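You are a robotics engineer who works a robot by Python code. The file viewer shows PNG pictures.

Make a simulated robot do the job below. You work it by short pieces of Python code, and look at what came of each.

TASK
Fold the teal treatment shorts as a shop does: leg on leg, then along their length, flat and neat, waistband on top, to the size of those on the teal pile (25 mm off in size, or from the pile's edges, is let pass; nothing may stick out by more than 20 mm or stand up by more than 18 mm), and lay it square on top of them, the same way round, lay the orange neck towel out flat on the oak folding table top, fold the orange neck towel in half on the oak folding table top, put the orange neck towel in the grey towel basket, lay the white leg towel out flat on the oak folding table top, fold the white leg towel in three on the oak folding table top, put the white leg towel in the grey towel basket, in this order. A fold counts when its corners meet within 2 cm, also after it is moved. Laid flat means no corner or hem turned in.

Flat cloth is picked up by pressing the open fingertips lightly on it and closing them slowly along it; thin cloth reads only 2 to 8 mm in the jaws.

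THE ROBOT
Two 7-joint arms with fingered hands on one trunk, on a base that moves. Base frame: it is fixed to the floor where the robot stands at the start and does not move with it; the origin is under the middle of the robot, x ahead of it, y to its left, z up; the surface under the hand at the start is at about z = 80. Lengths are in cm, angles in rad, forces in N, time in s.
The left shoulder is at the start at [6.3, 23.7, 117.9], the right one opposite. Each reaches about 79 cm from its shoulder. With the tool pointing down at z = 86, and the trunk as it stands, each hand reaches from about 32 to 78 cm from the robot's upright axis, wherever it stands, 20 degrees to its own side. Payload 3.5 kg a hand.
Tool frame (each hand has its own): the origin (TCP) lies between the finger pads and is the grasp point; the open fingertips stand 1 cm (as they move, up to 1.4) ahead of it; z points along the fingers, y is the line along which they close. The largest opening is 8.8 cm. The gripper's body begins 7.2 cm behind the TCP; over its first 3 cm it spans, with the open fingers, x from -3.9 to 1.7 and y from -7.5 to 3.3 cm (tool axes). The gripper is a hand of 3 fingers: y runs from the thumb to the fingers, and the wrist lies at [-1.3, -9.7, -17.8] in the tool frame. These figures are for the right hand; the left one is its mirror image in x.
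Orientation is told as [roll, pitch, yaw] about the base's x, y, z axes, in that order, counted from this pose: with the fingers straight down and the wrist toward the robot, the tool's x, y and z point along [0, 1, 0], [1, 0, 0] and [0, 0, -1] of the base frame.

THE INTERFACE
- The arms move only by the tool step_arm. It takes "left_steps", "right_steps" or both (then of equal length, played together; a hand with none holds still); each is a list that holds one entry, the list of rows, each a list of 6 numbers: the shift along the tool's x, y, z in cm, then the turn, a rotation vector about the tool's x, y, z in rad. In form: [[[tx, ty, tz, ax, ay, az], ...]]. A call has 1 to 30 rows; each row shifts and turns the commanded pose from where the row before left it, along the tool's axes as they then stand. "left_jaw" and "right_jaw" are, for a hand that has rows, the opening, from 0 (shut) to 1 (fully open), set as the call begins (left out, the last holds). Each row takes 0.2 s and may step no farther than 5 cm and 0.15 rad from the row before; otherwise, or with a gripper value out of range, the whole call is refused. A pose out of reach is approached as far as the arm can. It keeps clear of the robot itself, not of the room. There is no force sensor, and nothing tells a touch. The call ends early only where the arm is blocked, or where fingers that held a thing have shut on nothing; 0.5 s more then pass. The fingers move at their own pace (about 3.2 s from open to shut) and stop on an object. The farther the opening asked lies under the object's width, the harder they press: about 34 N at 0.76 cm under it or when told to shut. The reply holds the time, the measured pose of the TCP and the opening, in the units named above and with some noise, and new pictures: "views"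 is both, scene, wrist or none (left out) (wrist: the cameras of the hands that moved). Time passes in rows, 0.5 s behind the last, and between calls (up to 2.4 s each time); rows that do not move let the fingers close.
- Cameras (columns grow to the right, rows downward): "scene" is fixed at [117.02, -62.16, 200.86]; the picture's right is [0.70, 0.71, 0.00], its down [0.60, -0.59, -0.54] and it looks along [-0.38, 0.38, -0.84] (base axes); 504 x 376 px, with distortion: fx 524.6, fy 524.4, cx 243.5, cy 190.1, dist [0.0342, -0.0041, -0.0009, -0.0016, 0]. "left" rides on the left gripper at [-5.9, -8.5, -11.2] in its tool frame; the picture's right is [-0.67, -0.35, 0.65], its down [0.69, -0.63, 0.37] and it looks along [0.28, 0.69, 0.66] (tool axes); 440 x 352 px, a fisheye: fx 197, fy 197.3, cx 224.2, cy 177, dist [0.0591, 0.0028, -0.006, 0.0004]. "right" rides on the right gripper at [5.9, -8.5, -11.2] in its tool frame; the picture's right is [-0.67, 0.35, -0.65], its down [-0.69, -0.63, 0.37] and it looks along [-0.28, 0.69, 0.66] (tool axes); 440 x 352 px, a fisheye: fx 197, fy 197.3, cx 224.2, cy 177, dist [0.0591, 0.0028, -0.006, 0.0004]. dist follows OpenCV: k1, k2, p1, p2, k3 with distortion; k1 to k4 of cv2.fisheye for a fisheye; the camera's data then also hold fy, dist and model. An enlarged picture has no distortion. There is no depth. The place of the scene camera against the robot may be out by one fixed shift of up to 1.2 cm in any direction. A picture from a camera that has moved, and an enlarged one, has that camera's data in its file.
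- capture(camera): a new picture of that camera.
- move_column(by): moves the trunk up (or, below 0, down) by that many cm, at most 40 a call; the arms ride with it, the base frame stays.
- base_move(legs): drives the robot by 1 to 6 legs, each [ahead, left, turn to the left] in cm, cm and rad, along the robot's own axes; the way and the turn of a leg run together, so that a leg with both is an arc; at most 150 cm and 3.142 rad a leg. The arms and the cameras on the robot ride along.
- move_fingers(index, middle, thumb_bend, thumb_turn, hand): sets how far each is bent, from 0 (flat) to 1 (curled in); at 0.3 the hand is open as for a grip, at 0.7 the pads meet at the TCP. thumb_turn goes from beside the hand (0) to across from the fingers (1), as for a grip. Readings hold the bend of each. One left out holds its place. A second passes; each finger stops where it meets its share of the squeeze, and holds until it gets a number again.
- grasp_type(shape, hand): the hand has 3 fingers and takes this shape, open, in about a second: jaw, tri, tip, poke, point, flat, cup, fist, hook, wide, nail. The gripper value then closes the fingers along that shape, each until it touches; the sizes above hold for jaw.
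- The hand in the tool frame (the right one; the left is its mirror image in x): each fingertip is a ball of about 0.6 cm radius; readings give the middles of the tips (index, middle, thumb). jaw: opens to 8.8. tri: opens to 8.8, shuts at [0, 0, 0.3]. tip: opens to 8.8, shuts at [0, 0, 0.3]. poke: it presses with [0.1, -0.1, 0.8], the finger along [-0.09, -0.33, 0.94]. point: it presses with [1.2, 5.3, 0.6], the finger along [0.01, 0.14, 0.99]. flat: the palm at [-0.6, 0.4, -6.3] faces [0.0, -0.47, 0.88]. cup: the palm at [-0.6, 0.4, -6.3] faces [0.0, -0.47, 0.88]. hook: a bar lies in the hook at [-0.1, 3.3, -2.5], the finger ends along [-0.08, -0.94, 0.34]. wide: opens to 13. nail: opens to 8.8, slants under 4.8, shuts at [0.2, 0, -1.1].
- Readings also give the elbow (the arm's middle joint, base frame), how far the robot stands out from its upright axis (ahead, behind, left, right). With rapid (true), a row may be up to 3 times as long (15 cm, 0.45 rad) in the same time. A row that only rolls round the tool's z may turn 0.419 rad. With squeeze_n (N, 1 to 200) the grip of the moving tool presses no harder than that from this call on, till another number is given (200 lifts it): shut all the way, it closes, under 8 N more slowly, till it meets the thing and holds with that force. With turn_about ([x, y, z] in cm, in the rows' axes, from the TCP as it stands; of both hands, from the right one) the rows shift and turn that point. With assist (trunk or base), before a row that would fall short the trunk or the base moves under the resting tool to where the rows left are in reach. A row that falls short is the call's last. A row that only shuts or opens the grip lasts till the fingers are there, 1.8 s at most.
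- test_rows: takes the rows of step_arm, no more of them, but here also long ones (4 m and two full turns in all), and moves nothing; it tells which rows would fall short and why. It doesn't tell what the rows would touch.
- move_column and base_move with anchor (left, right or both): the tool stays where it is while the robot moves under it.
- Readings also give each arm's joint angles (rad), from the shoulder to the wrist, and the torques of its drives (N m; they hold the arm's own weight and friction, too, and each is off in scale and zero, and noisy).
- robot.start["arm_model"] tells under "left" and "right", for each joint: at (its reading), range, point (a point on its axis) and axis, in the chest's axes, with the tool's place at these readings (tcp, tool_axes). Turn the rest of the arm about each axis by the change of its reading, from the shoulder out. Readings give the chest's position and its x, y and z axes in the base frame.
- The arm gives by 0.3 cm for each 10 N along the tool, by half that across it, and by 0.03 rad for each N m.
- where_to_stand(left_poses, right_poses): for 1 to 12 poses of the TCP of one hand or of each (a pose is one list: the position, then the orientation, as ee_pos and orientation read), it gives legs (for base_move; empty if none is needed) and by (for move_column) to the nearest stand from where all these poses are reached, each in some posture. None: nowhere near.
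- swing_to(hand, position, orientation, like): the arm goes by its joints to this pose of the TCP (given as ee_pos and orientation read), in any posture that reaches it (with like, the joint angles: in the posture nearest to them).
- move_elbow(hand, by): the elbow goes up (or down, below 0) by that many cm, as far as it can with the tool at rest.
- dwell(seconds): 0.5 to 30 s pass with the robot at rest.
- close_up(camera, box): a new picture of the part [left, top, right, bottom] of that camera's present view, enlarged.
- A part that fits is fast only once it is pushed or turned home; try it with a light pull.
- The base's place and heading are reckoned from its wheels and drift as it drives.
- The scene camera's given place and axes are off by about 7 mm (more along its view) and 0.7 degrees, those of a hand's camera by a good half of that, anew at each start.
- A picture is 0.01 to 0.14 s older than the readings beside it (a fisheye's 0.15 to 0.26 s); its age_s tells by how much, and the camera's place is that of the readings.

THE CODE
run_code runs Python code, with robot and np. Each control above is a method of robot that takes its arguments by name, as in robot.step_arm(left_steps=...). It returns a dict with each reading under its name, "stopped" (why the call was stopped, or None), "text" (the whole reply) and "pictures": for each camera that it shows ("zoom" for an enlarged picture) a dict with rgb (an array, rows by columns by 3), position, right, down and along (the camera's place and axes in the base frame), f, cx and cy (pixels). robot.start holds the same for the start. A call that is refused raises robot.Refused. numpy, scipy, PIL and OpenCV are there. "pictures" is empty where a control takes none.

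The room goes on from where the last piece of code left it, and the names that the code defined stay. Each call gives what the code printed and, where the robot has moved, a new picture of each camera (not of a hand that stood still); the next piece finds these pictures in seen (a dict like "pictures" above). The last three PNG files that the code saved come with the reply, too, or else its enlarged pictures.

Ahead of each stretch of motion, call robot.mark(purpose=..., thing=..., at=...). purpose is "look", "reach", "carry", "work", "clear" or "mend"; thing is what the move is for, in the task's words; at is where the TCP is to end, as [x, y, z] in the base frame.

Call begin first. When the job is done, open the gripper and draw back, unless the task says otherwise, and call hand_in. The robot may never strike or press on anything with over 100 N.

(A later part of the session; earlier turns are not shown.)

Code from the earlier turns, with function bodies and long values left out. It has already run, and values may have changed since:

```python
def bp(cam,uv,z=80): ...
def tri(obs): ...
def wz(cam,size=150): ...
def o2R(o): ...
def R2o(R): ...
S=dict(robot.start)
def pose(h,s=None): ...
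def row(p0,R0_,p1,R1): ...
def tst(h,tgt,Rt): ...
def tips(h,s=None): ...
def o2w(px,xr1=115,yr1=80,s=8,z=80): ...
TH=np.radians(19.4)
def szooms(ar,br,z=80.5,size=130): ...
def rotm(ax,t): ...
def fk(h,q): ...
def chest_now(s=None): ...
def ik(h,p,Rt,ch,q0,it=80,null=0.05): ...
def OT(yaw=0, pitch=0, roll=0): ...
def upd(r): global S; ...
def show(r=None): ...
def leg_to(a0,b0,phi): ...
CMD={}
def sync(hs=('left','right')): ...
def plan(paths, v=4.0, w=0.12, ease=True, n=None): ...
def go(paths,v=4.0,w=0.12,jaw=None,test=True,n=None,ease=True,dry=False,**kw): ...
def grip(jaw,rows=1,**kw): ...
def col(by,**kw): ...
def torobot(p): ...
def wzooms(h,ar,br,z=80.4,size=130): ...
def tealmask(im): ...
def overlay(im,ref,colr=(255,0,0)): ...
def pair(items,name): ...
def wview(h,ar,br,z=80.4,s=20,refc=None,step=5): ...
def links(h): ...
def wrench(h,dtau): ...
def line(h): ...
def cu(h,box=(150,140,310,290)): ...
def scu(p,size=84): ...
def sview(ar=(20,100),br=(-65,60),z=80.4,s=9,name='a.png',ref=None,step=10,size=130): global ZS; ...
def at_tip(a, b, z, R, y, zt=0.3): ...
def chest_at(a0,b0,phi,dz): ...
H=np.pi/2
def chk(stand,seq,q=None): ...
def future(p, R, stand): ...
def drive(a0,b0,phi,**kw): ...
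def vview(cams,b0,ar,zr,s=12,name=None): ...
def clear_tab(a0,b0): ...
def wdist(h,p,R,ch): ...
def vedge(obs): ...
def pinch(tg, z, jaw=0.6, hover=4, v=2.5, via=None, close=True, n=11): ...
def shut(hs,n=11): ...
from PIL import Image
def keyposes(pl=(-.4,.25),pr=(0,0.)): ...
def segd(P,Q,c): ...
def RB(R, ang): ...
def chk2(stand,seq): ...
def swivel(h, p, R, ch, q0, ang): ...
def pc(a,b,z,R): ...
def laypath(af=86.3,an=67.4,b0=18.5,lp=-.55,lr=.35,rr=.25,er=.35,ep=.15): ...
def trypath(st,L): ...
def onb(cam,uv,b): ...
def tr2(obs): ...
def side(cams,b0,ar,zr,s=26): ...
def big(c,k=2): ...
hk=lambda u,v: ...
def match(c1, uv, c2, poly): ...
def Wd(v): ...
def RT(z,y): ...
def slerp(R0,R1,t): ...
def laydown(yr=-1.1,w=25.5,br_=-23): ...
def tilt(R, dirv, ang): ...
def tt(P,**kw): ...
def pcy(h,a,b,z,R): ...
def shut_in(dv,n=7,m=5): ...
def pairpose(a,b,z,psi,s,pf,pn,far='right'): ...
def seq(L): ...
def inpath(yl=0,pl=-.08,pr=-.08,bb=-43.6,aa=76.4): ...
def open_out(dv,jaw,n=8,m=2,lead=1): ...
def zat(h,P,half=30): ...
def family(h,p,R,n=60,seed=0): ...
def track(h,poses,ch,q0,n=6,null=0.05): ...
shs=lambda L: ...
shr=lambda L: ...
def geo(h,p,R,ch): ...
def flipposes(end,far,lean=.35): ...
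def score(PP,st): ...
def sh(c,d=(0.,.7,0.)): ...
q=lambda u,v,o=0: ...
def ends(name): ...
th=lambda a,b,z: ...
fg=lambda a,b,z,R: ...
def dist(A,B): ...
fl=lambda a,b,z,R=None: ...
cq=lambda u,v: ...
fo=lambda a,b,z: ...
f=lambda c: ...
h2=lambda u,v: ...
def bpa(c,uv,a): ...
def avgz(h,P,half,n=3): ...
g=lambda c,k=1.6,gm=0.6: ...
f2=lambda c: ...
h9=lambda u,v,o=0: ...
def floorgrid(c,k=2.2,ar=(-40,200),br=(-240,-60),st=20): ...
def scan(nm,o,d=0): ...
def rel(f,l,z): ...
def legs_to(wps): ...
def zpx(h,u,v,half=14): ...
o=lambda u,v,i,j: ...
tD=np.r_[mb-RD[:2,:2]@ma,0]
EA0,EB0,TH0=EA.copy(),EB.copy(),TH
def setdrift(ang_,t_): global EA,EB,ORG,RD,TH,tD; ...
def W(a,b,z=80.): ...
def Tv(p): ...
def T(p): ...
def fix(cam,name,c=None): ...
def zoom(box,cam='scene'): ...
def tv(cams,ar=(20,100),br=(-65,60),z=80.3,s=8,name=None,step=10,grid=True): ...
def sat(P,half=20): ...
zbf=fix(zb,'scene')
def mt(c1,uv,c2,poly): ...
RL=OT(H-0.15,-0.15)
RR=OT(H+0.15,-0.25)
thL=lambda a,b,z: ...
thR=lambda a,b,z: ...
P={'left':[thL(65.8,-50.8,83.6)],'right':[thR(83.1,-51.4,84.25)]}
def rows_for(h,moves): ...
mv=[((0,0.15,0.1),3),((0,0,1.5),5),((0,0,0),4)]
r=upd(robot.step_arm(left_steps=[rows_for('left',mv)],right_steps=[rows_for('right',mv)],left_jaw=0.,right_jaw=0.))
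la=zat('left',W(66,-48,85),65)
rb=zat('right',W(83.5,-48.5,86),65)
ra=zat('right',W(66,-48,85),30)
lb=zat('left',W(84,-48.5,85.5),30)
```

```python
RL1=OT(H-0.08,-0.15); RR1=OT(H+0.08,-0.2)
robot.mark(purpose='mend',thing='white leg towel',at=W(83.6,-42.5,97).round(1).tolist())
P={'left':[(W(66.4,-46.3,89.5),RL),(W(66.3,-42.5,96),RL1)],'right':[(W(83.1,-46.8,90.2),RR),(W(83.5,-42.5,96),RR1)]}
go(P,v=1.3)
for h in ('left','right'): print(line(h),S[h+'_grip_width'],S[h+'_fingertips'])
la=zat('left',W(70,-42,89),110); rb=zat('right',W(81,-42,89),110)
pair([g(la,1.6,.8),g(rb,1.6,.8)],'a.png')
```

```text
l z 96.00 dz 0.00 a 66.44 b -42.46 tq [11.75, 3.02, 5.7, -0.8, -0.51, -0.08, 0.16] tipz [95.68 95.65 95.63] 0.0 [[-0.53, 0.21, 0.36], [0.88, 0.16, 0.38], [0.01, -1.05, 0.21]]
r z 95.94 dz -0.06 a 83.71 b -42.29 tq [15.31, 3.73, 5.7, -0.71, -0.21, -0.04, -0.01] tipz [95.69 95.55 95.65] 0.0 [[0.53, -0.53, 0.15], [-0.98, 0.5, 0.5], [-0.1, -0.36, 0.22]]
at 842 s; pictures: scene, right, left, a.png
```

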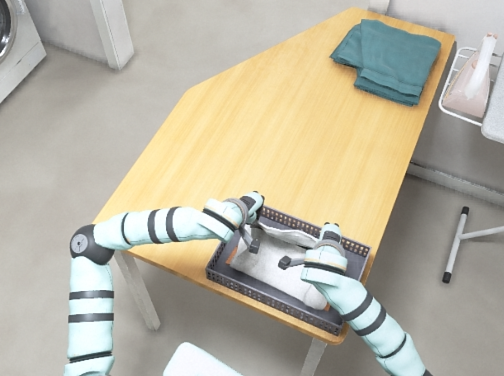

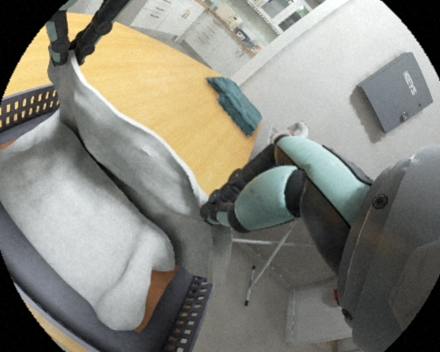

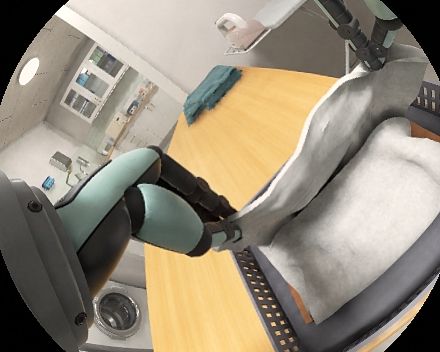

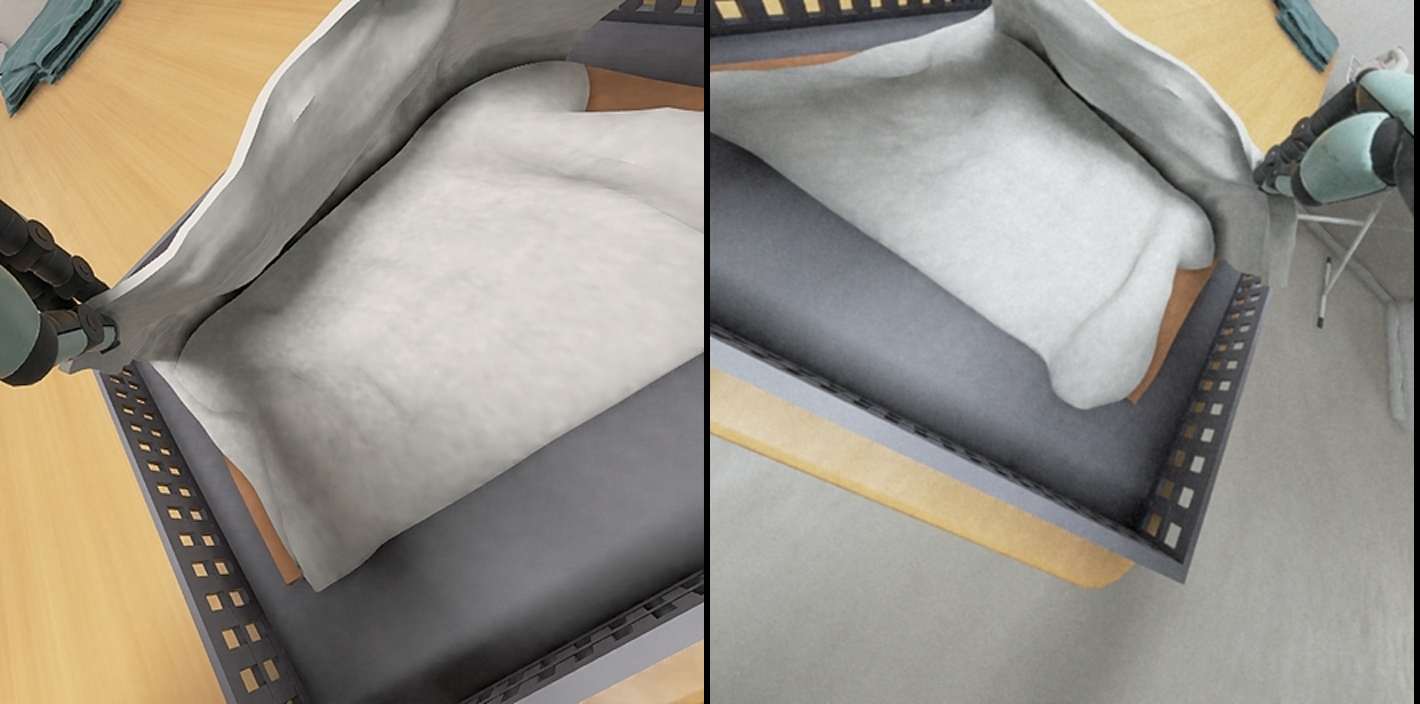

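```python
RLh=OT(H,-0.2); RRh=OT(H,-0.2)
robot.mark(purpose='mend',thing='white leg towel',at=W(83.7,-46,129).round(1).tolist())
go({'left':[(W(66.2,-46,105),RLh)],'right':[(W(83.7,-46,105),RRh)]},v=1.8)
col(24); show()
zs=zoom([180,130,420,340]); la=zat('left',W(76,-46,100),80); rb=zat('right',W(76,-46,100),80)
Image.fromarray(big(zs,1.6)).save('a.png'); pair([g(la,1.6,.8),g(rb,1.6,.8)],'b.png')
for h in ('left','right'): print(S[h+'_fingertips'])
```

```text
left T [ 66.4  -45.79 128.8 ] rpy [ 0.002 -0.202  1.567] w 0.0 q [1.9, 0.87, -1.11, 1.31, 1.7, -1.73, 1.42] elb [ 45. -76. 133.]
right T [ 83.87 -45.66 128.77] rpy [-0.002 -0.201  1.569] w 0.0 q [1.9, 0.57, -0.94, 1.1, 1.57, -1.8, 1.39] elb [104. -76. 131.]
t 847.3 base [  77.5 -109.3] 87.6 chest [109.05, -74.53, 119.45] pitch 0.095 travel [-27.1, 18.3] stopped None
[[-0.53, 0.21, 0.36], [0.88, 0.16, 0.38], [0.01, -1.05, 0.21]]
[[0.53, -0.53, 0.15], [-0.98, 0.5, 0.5], [-0.1, -0.36, 0.22]]
at 847 s; pictures: scene, right, left, a.png, b.png
```

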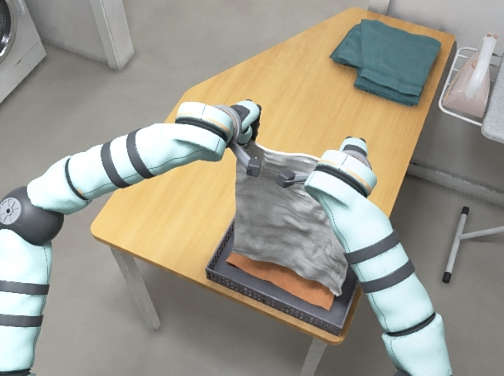

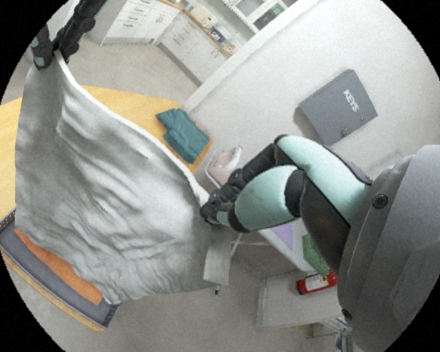

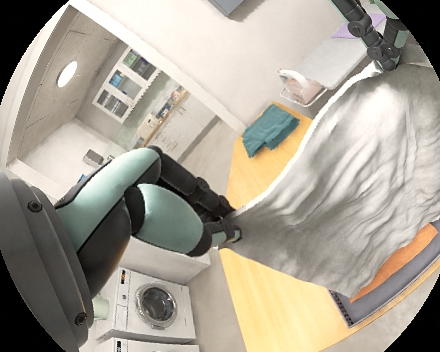

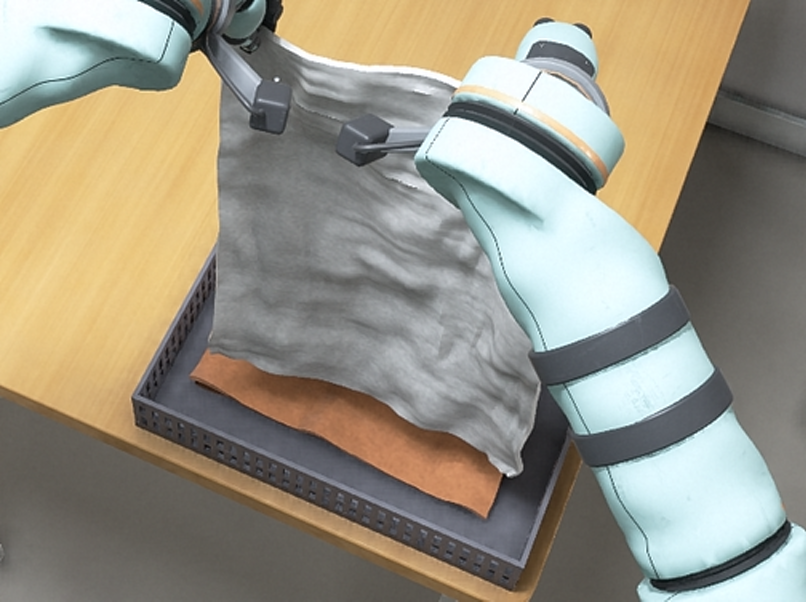

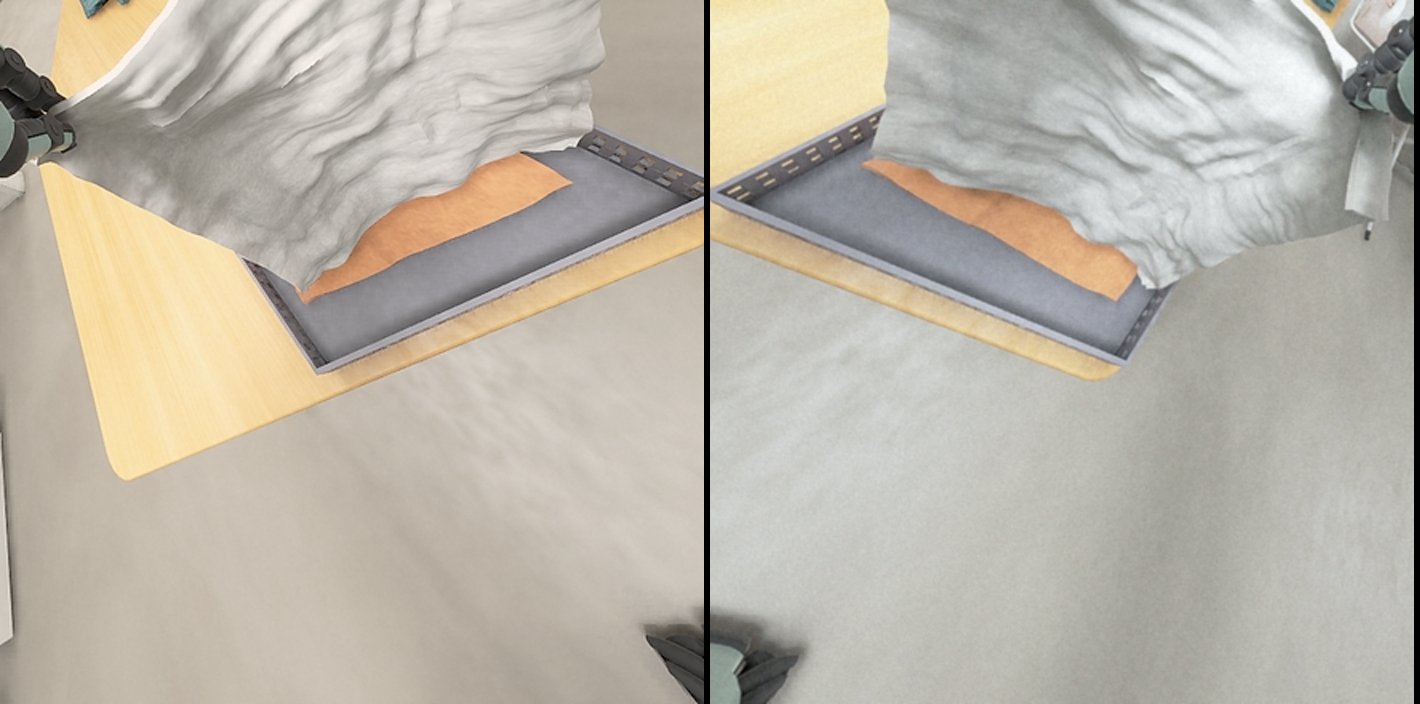

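```python
robot.mark(purpose='mend',thing='white leg towel',at=W(48,-36,128.8).round(1).tolist())
r=upd(robot.base_move(legs=legs_to([(41.5,-100,90)]))); print(r['stopped']); sync(); show()
im=sview((18,66),(-66,-20),z=80,s=16,step=5)
zb=zoom([205,195,375,335]); Image.fromarray(big(zb,2)).save('b.png')
```

```text
None
left T [ 27.67 -37.33 128.91] rpy [ 0.    -0.195  1.622] w 0.0 q [1.91, 0.87, -1.1, 1.31, 1.71, -1.74, 1.42] elb [  8. -69. 133.]
right T [ 45.15 -36.29 128.9 ] rpy [ 0.    -0.196  1.622] w 0.0 q [1.9, 0.57, -0.94, 1.1, 1.58, -1.81, 1.39] elb [ 67. -65. 131.]
t 850.2 base [  42.1 -100.3] 90.5 chest [72.85, -78.87, 119.45] pitch 0.095 travel [-27.0, 18.4] stopped None
at 851 s; pictures: scene, right, left, a.png, b.png
```

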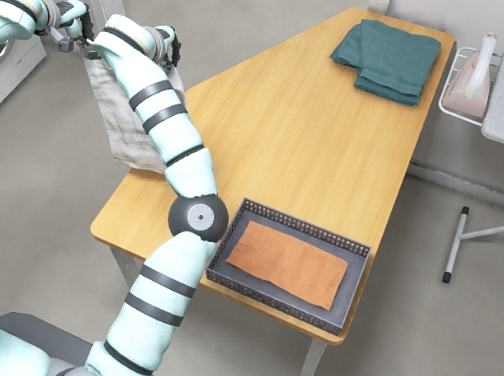

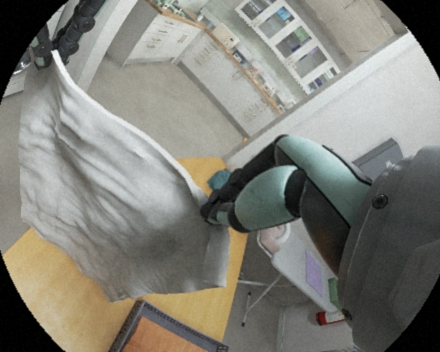

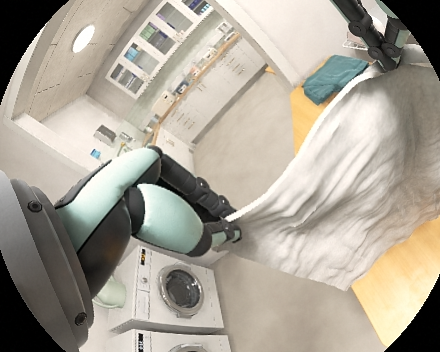

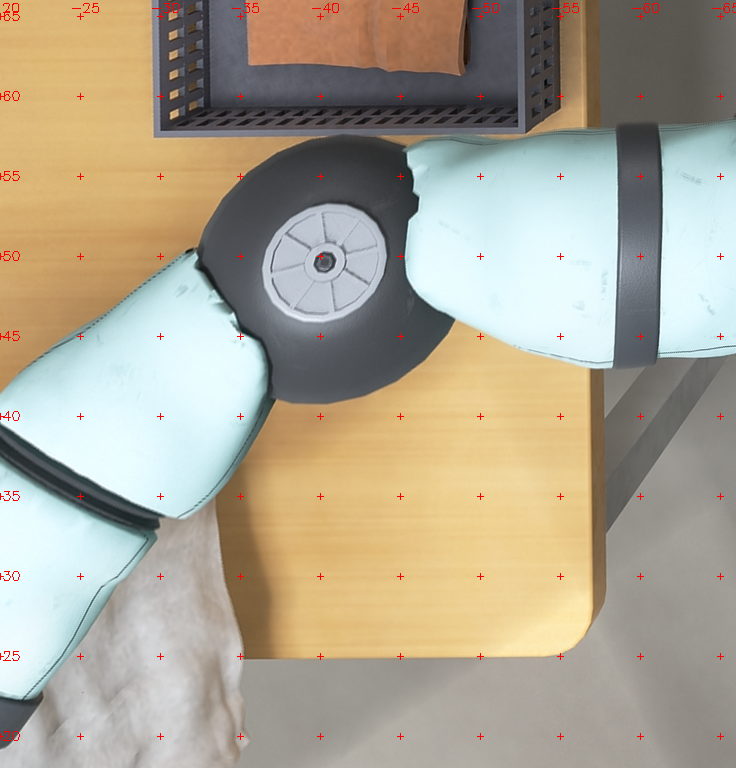

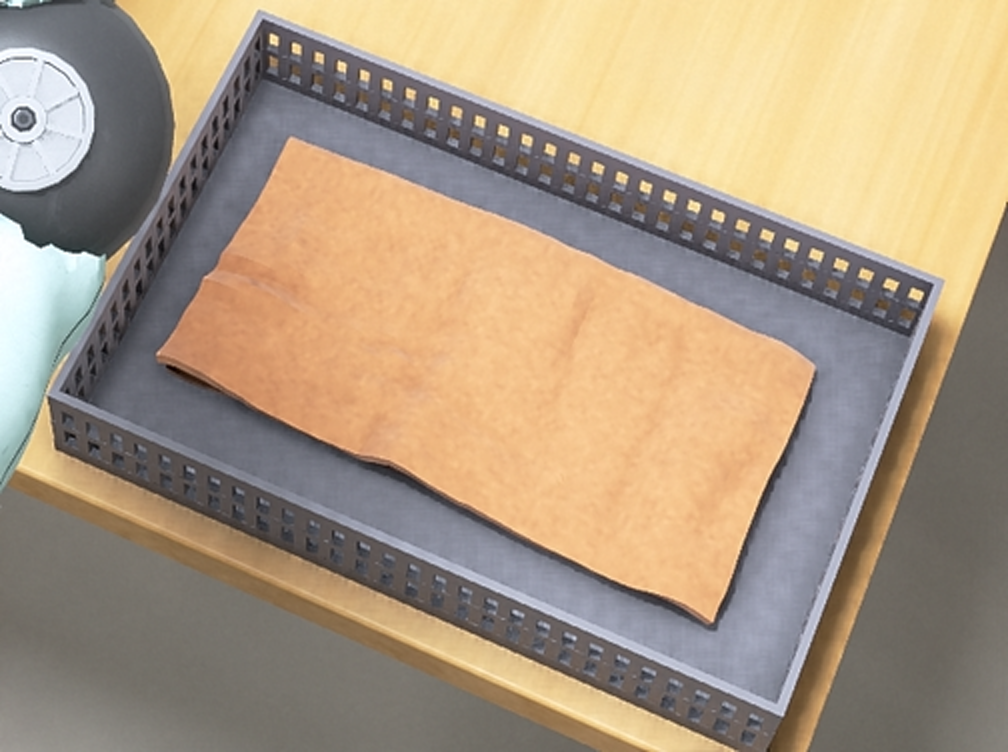

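```python
Rh=OT(H,-0.2)
def both(b,z,R=None,al=31.2,ar=48.8): 
    R=Rh if R is None else R
    return {'left':(W(al,b,z),R),'right':(W(ar,b,z),R)}
robot.mark(purpose='mend',thing='white leg towel',at=W(48.8,-20.8,83).round(1).tolist())
P=seq([both(-50,128.5),both(-60.5,127)])
go(P,v=2.0); 
robot.dwell(seconds=0.6)
show()
la=zat('left',W(41,-58,90),60); rb=zat('right',W(41,-58,90),60)
pair([g(la,1.6,.8),g(rb,1.6,.8)],'a.png')
```

```text
left T [ 31.3  -60.58 126.97] rpy [ 0.003 -0.201  1.569] w 0.0 q [2.17, 1.19, -1.2, 2.22, 2.12, -1.95, 2.15] elb [  2. -76. 139.]
right T [ 49.   -60.57 126.95] rpy [-0.002 -0.201  1.573] w 0.0 q [2.11, 1.04, -1.1, 2.17, 2.18, -2.13, 2.32] elb [ 79. -73. 138.]
t 854.2 base [  42.1 -100.3] 90.5 chest [73.05, -79.05, 119.48] pitch 0.093 travel [-27.0, 18.4] stopped None
at 855 s; pictures: scene, right, left, a.png
```

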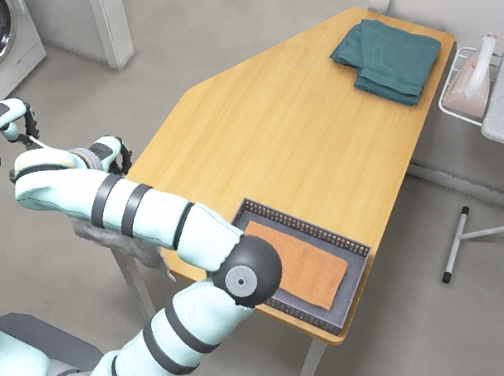

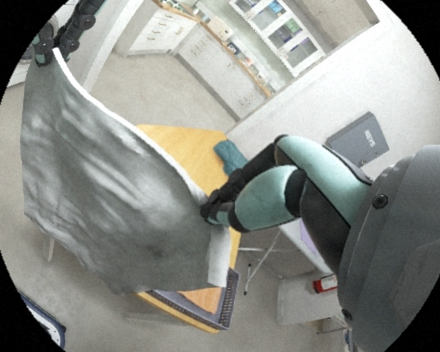

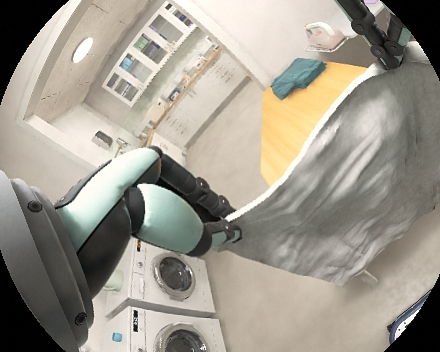

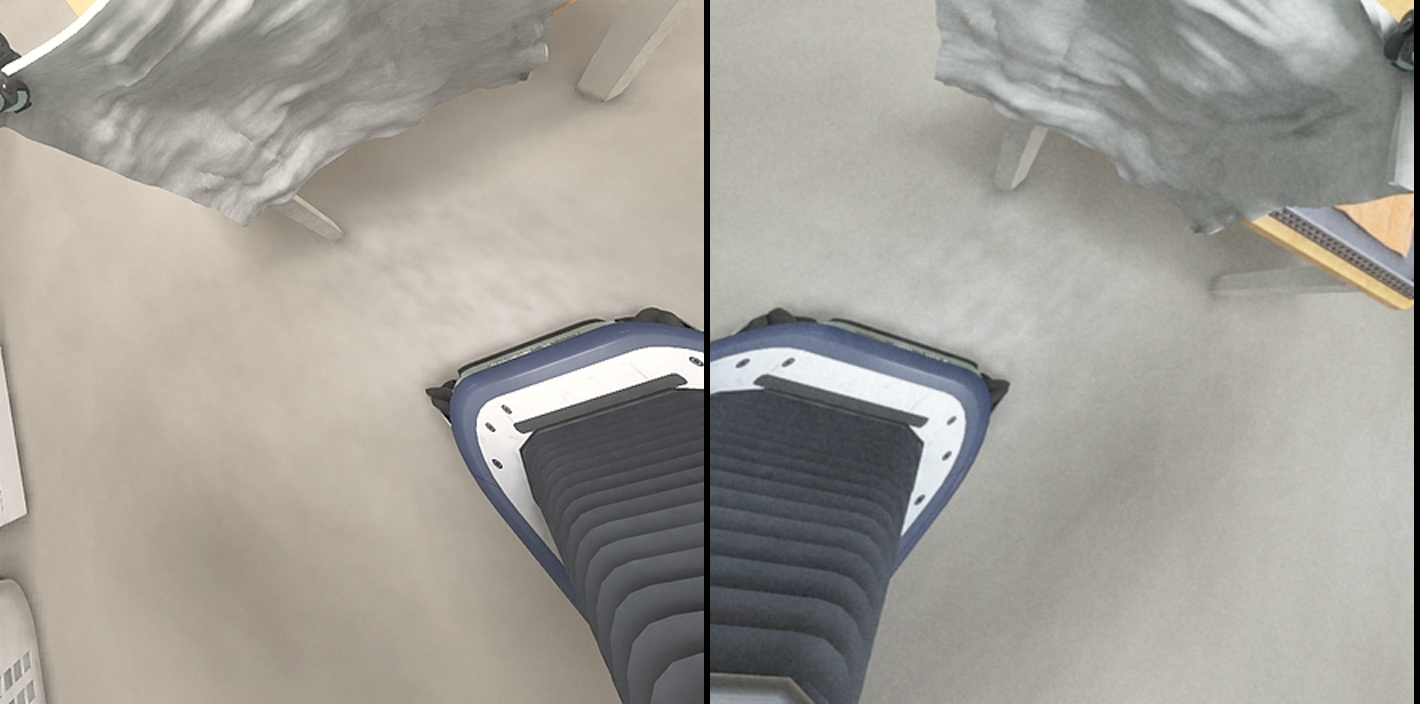

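```python
col(-12); show()
P=seq([both(-56.5,114.5),both(-49.5,110.5),both(-42,104),both(-34,96.5),both(-26.5,89.2),both(-22.3,85)])
go(P,v=2.3); show()
la=zat('left',W(38,-50,80),75); rb=zat('right',W(44,-50,80),75)
pair([g(la,1.6,.8),g(rb,1.6,.8)],'a.png')
```

```text
left T [ 31.37 -60.69 115.17] rpy [ 0.002 -0.199  1.569] w 0.0 q [2.62, 1.28, -1.4, 2.3, 2.26, -1.87, 2.17] elb [  2. -76. 129.]
right T [ 48.9  -60.71 115.17] rpy [ 0.    -0.204  1.573] w 0.0 q [2.7, 1.16, -1.48, 2.25, 2.26, -1.84, 2.25] elb [ 79. -75. 131.]
t 859.3 base [  42.1 -100.3] 90.5 chest [71.34, -74.81, 106.71] pitch 0.247 travel [-15.0, 30.4] stopped None
left T [ 31.16 -22.06  84.9 ] rpy [ 0.    -0.206  1.568] w 0.0 q [1.71, 0.55, -1.48, 0.88, 1.21, -0.91, 1.26] elb [ 15. -60. 106.]
right T [ 48.88 -22.22  84.62] rpy [-0.002 -0.199  1.573] w 0.0 q [1.74, 0.49, -1.52, 0.84, 1.22, -0.94, 1.32] elb [ 66. -59. 106.]
t 865.7 base [  42.1 -100.3] 90.5 chest [71.23, -74.53, 106.74] pitch 0.249 travel [-15.0, 30.4] stopped None
Traceback (most recent call last):
  File "code349", line 4, in <module>
    la=zat('left',W(38,-50,80),75); rb=zat('right',W(44,-50,80),75)
  File "code170", line 8, in zat
    return zoom([int(max(0,u-half)),int(max(0,v-half)),int(min(439,u+half)),int(min(351,v+half))],h)
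  File "code337", line 17, in zoom
    def zoom(box,cam='scene'): return fix(robot.close_up(camera=cam,box=[int(b) for b in box])['pictures']['zoom'],cam)
                                          ~~~~~~~~~~~~~~^^^^^^^^^^^^^^^^^^^^^^^^^^^^^^^^^^^^^^
Refused: 368 is not a number from 0 to 352
at 866 s; pictures: scene, right, left
```

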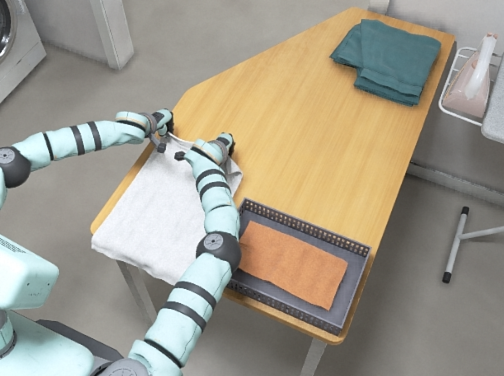

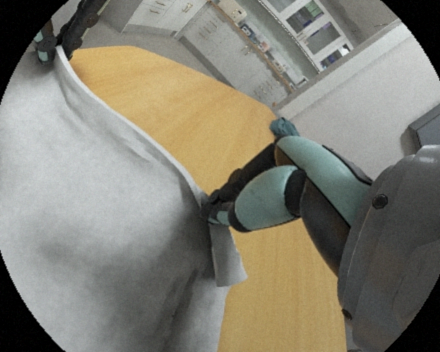

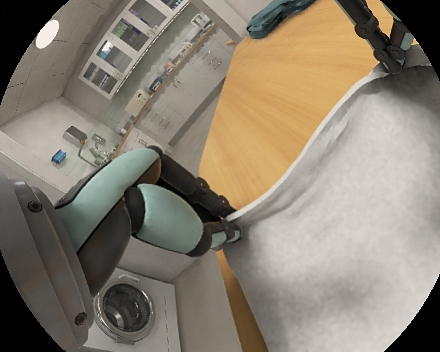

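```python
im=sview((20,64),(-68,-12),z=80.3,s=17,step=5)
z1=zoom([80,215,200,305]); Image.fromarray(big(z1,2)).save('b.png')
```

```text
at 866 s; pictures: a.png, b.png
```

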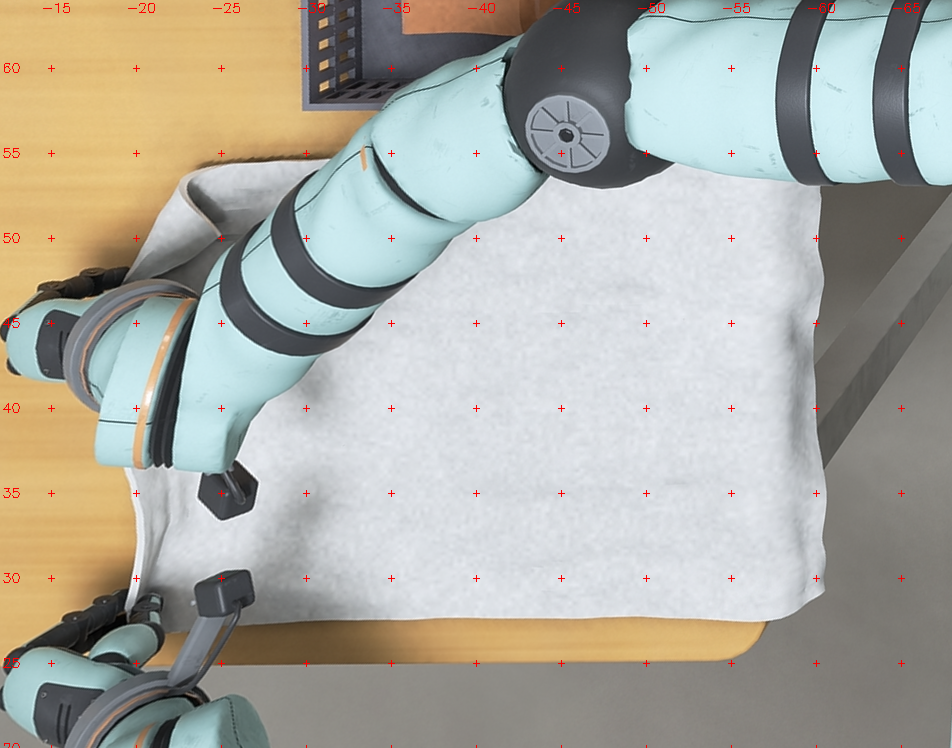

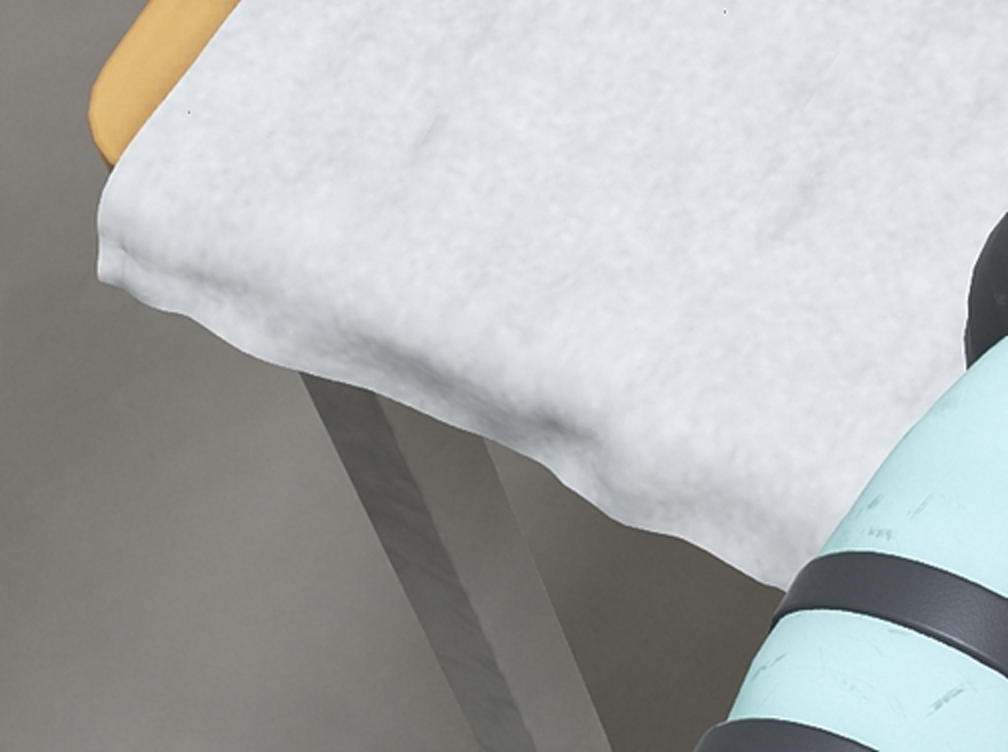

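```python
col(-9,anchor='both'); show()
Rh2=OT(H,-0.25)
robot.mark(purpose='work',thing='white leg towel',at=W(49.2,-15.9,82.2).round(1).tolist())
P=seq([both(-18.5,83.6,Rh2,31.4,49.2),both(-15.9,82.2,Rh2,31.6,49.4)])
go(P,v=1.2); show()
im=sview((20,64),(-64,-8),z=80.3,s=17,step=5)
```

```text
left T [ 31.14 -22.18  85.05] rpy [ 0.    -0.208  1.568] w 0.0 q [2.02, 0.84, -1.41, 1.28, 1.35, -1.23, 1.42] elb [ 10. -56. 101.]
right T [ 48.93 -22.36  84.8 ] rpy [ 0.    -0.201  1.573] w 0.0 q [2.07, 0.78, -1.47, 1.26, 1.37, -1.25, 1.5] elb [ 71. -55. 102.]
t 868.3 base [  42.1 -100.3] 90.5 chest [69.46, -70.15, 95.92] pitch 0.414 travel [-6.0, 39.4] stopped None
left T [ 31.57 -15.78  82.05] rpy [-0.003 -0.241  1.574] w 0.0 q [1.97, 0.61, -1.38, 0.82, 1.3, -1.02, 1.15] elb [ 16. -55.  98.]
right T [ 49.4  -15.82  82.03] rpy [-0.002 -0.246  1.566] w 0.0 q [2.0, 0.58, -1.44, 0.82, 1.3, -1.03, 1.23] elb [ 66. -54.  98.]
t 870.3 base [  42.1 -100.3] 90.5 chest [69.45, -70.13, 95.92] pitch 0.414 travel [-6.0, 39.4] stopped None
at 870 s; pictures: scene, right, left, a.png
```

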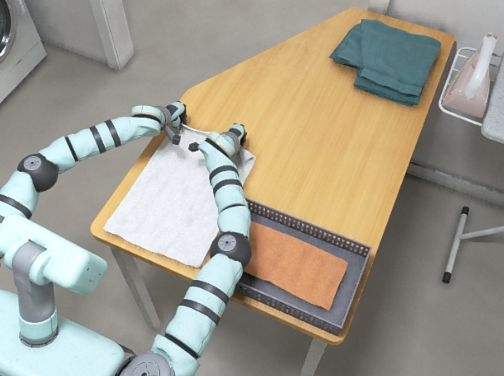

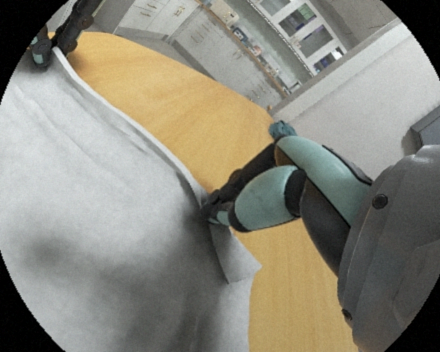

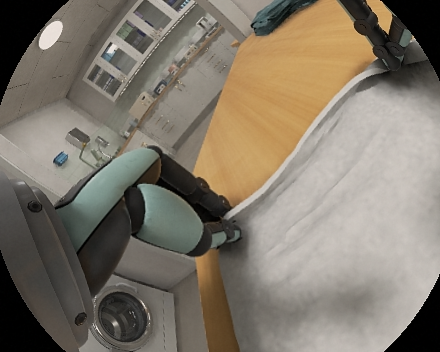

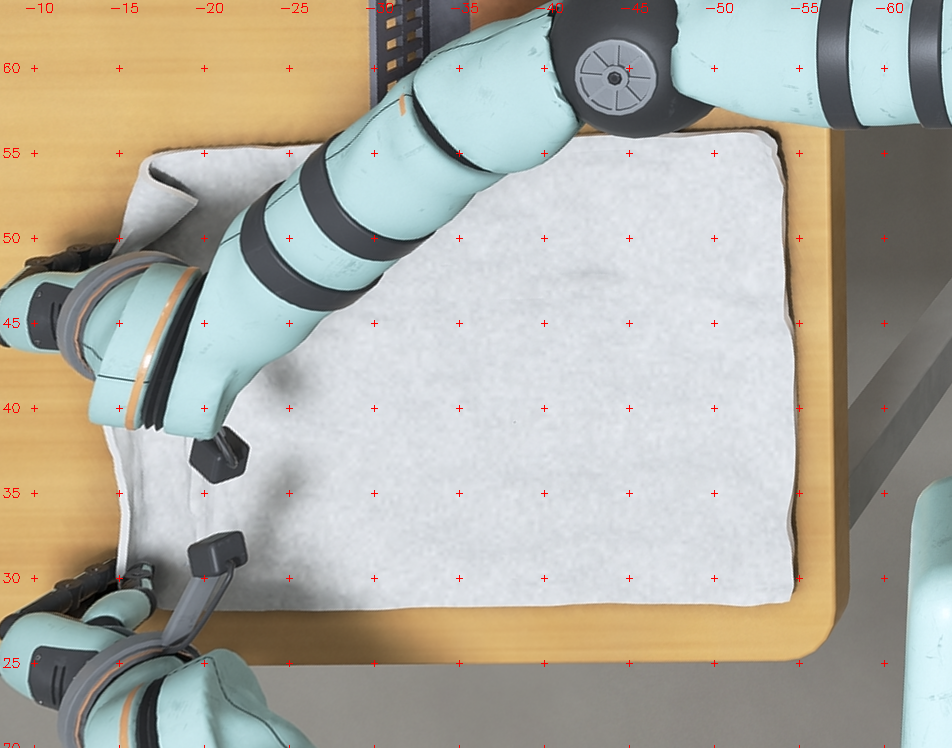

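```python
robot.mark(purpose='clear',thing='white leg towel',at=W(50.2,-14.2,83).round(1).tolist())
open_out({'left':(0,1.7,0.9),'right':(0.8,1.9,0.7)},.5,n=7,m=1,lead=1)
rb=zat('right',W(52,-16,81),75); zs=sat(W(52,-17,81),16)
pair([g(rb,1.6,.8),big(zs,1.6)],'a.png')
```

```text
l z 82.93 dz -0.17 a 31.53 b -14.07 tq [16.48, 4.62, 3.3, 0.21, -0.24, 0.09, 0.07] tipz [83.41 83.31 81.96] 4.41 [array([ 32. , -11.3,  83.4]), array([ 30.6, -11.2,  83.3]), array([ 31.5, -16.9,  82. ])]
r z 82.70 dz -0.20 a 50.10 b -13.91 tq [18.23, 5.89, 3.74, -1.14, -0.13, 0.18, 0.03] tipz [83.04 83.13 81.69] 4.29 [array([ 49.6, -11.1,  83. ]), array([ 51. , -11.2,  83.1]), array([ 50.1, -16.7,  81.7])]
at 874 s; pictures: scene, right, left, a.png
```

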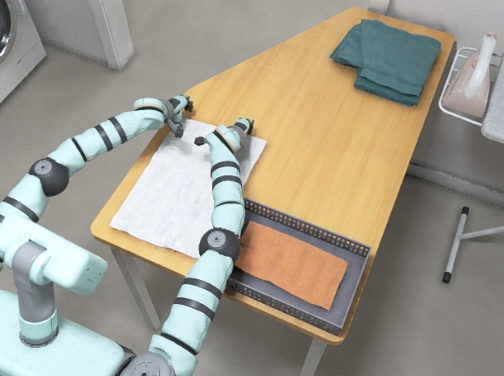

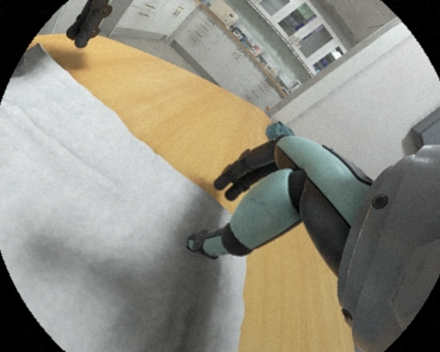

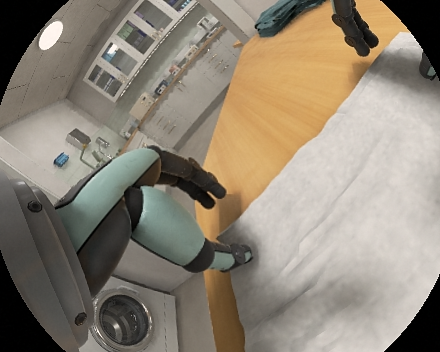

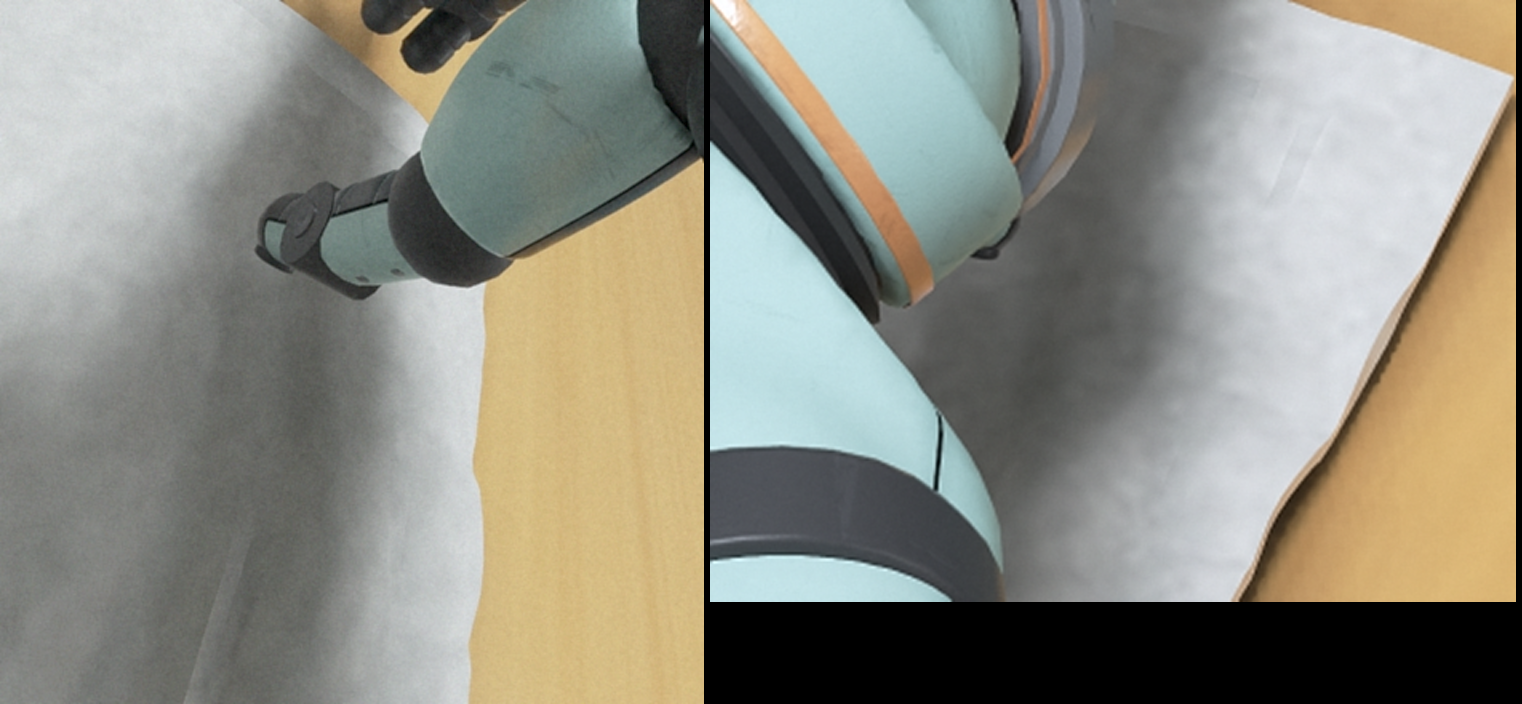

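```python
robot.mark(purpose='reach',thing='white leg towel',at=W(53.6,-15.2,81).round(1).tolist())
r=upd(robot.base_move(legs=legs_to([(42.1,-93.3,90.3)]),anchor='both')); print(r['stopped']); sync()
Rv=OT(H,-0.04)
go({'left':[(W(30.7,-15.2,85.0),Rv)],'right':[(W(53.6,-15.2,85.0),Rv)]},v=1.0,w=.05,jaw={'left':.38,'right':.38}); show()
robot.dwell(seconds=0.5)
a=wview('left',(24,44),(-30,-8),z=80.35,s=30); b=wview('right',(40,60),(-30,-8),z=80.35,s=30)
pair([a,b],'b.png'); im=sview((22,62),(-60,-8),z=80.35,s=18,step=5)
```

```text
None
left T [ 30.74 -14.93  84.96] rpy [ 0.    -0.044  1.573] w 3.38 q [2.03, 0.75, -1.36, 1.06, 1.58, -1.33, 1.22] elb [ 12. -49. 101.]
right T [ 53.59 -14.9   84.91] rpy [ 0.    -0.042  1.571] w 3.27 q [2.05, 0.8, -1.41, 1.09, 1.61, -1.31, 1.23] elb [ 72. -49. 102.]
t 878.1 base [ 42.1 -93.5] 90.7 chest [66.96, -63.88, 96.01] pitch 0.413 travel [-6.0, 39.4] stopped None
at 879 s; pictures: scene, right, left, b.png, a.png
```

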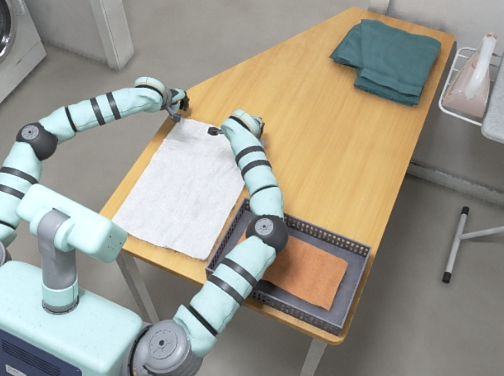

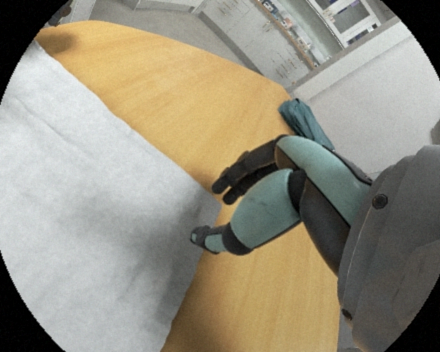

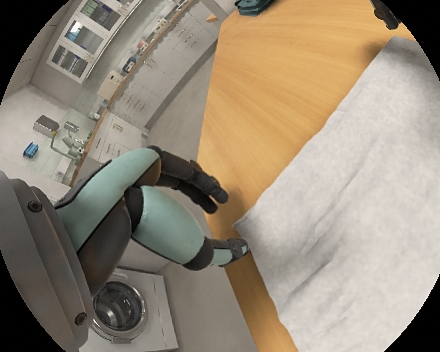

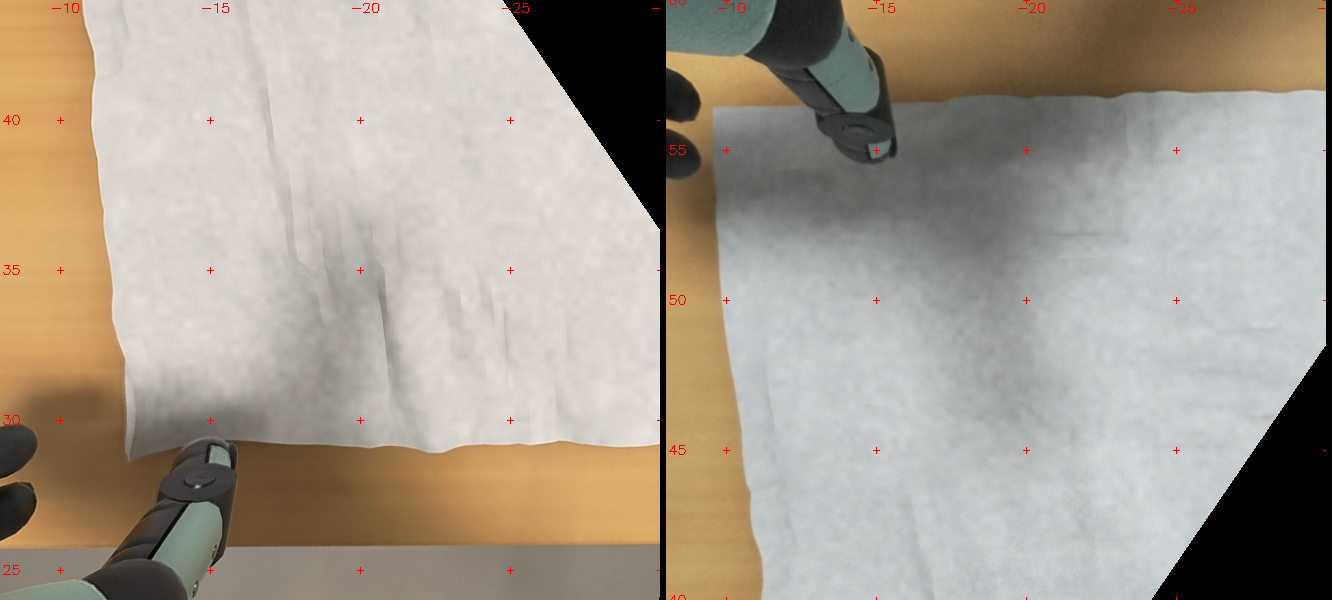

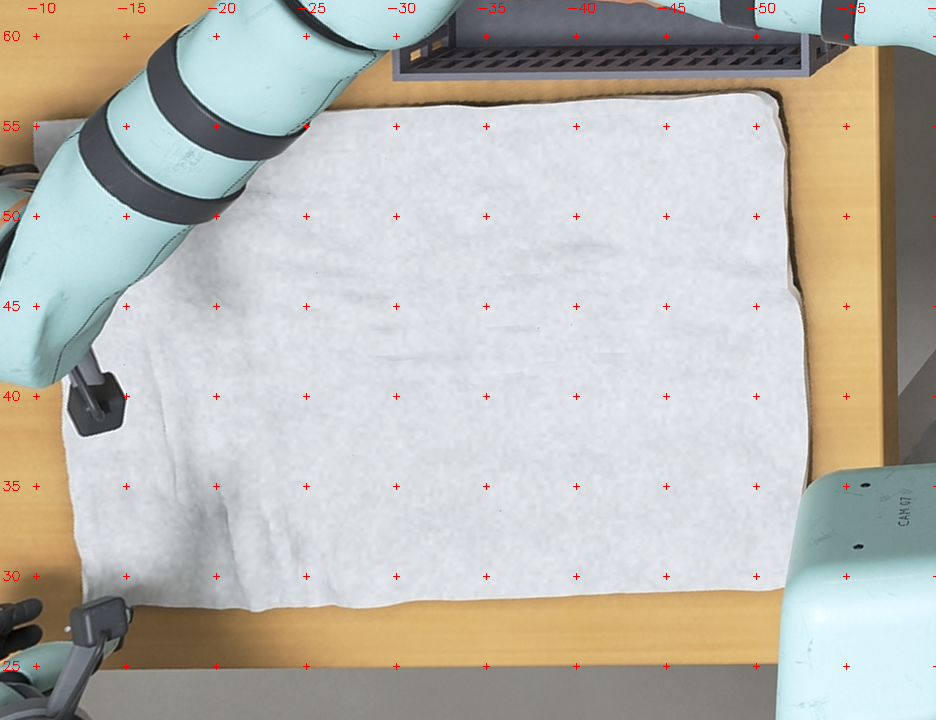

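```python
setdrift(TH-TH0,tD+Wd((1.0,0.3,0)))
zs=sat(W(54,-49,80.5),13); zs2=sat(W(33,-48,80.5),16)
pair([big(zs,1.6),big(zs2,1.6)],'a.png'); show()
la=zat('left',W(31,-20,80.5),75); Image.fromarray(big(la,1.6)).save('b.png')
```

```text
left T [ 29.74 -15.23  84.96] rpy [ 0.    -0.044  1.573] w 3.38 q [2.03, 0.75, -1.36, 1.06, 1.58, -1.33, 1.22] elb [ 11. -49. 101.]
right T [ 52.59 -15.2   84.91] rpy [ 0.    -0.042  1.571] w 3.27 q [2.05, 0.8, -1.41, 1.09, 1.61, -1.31, 1.23] elb [ 71. -49. 102.]
t 878.1 base [ 41.1 -93.8] 90.7 chest [66.96, -63.88, 96.01] pitch 0.413 travel [-6.0, 39.4] stopped None
at 879 s; pictures: a.png, b.png
```

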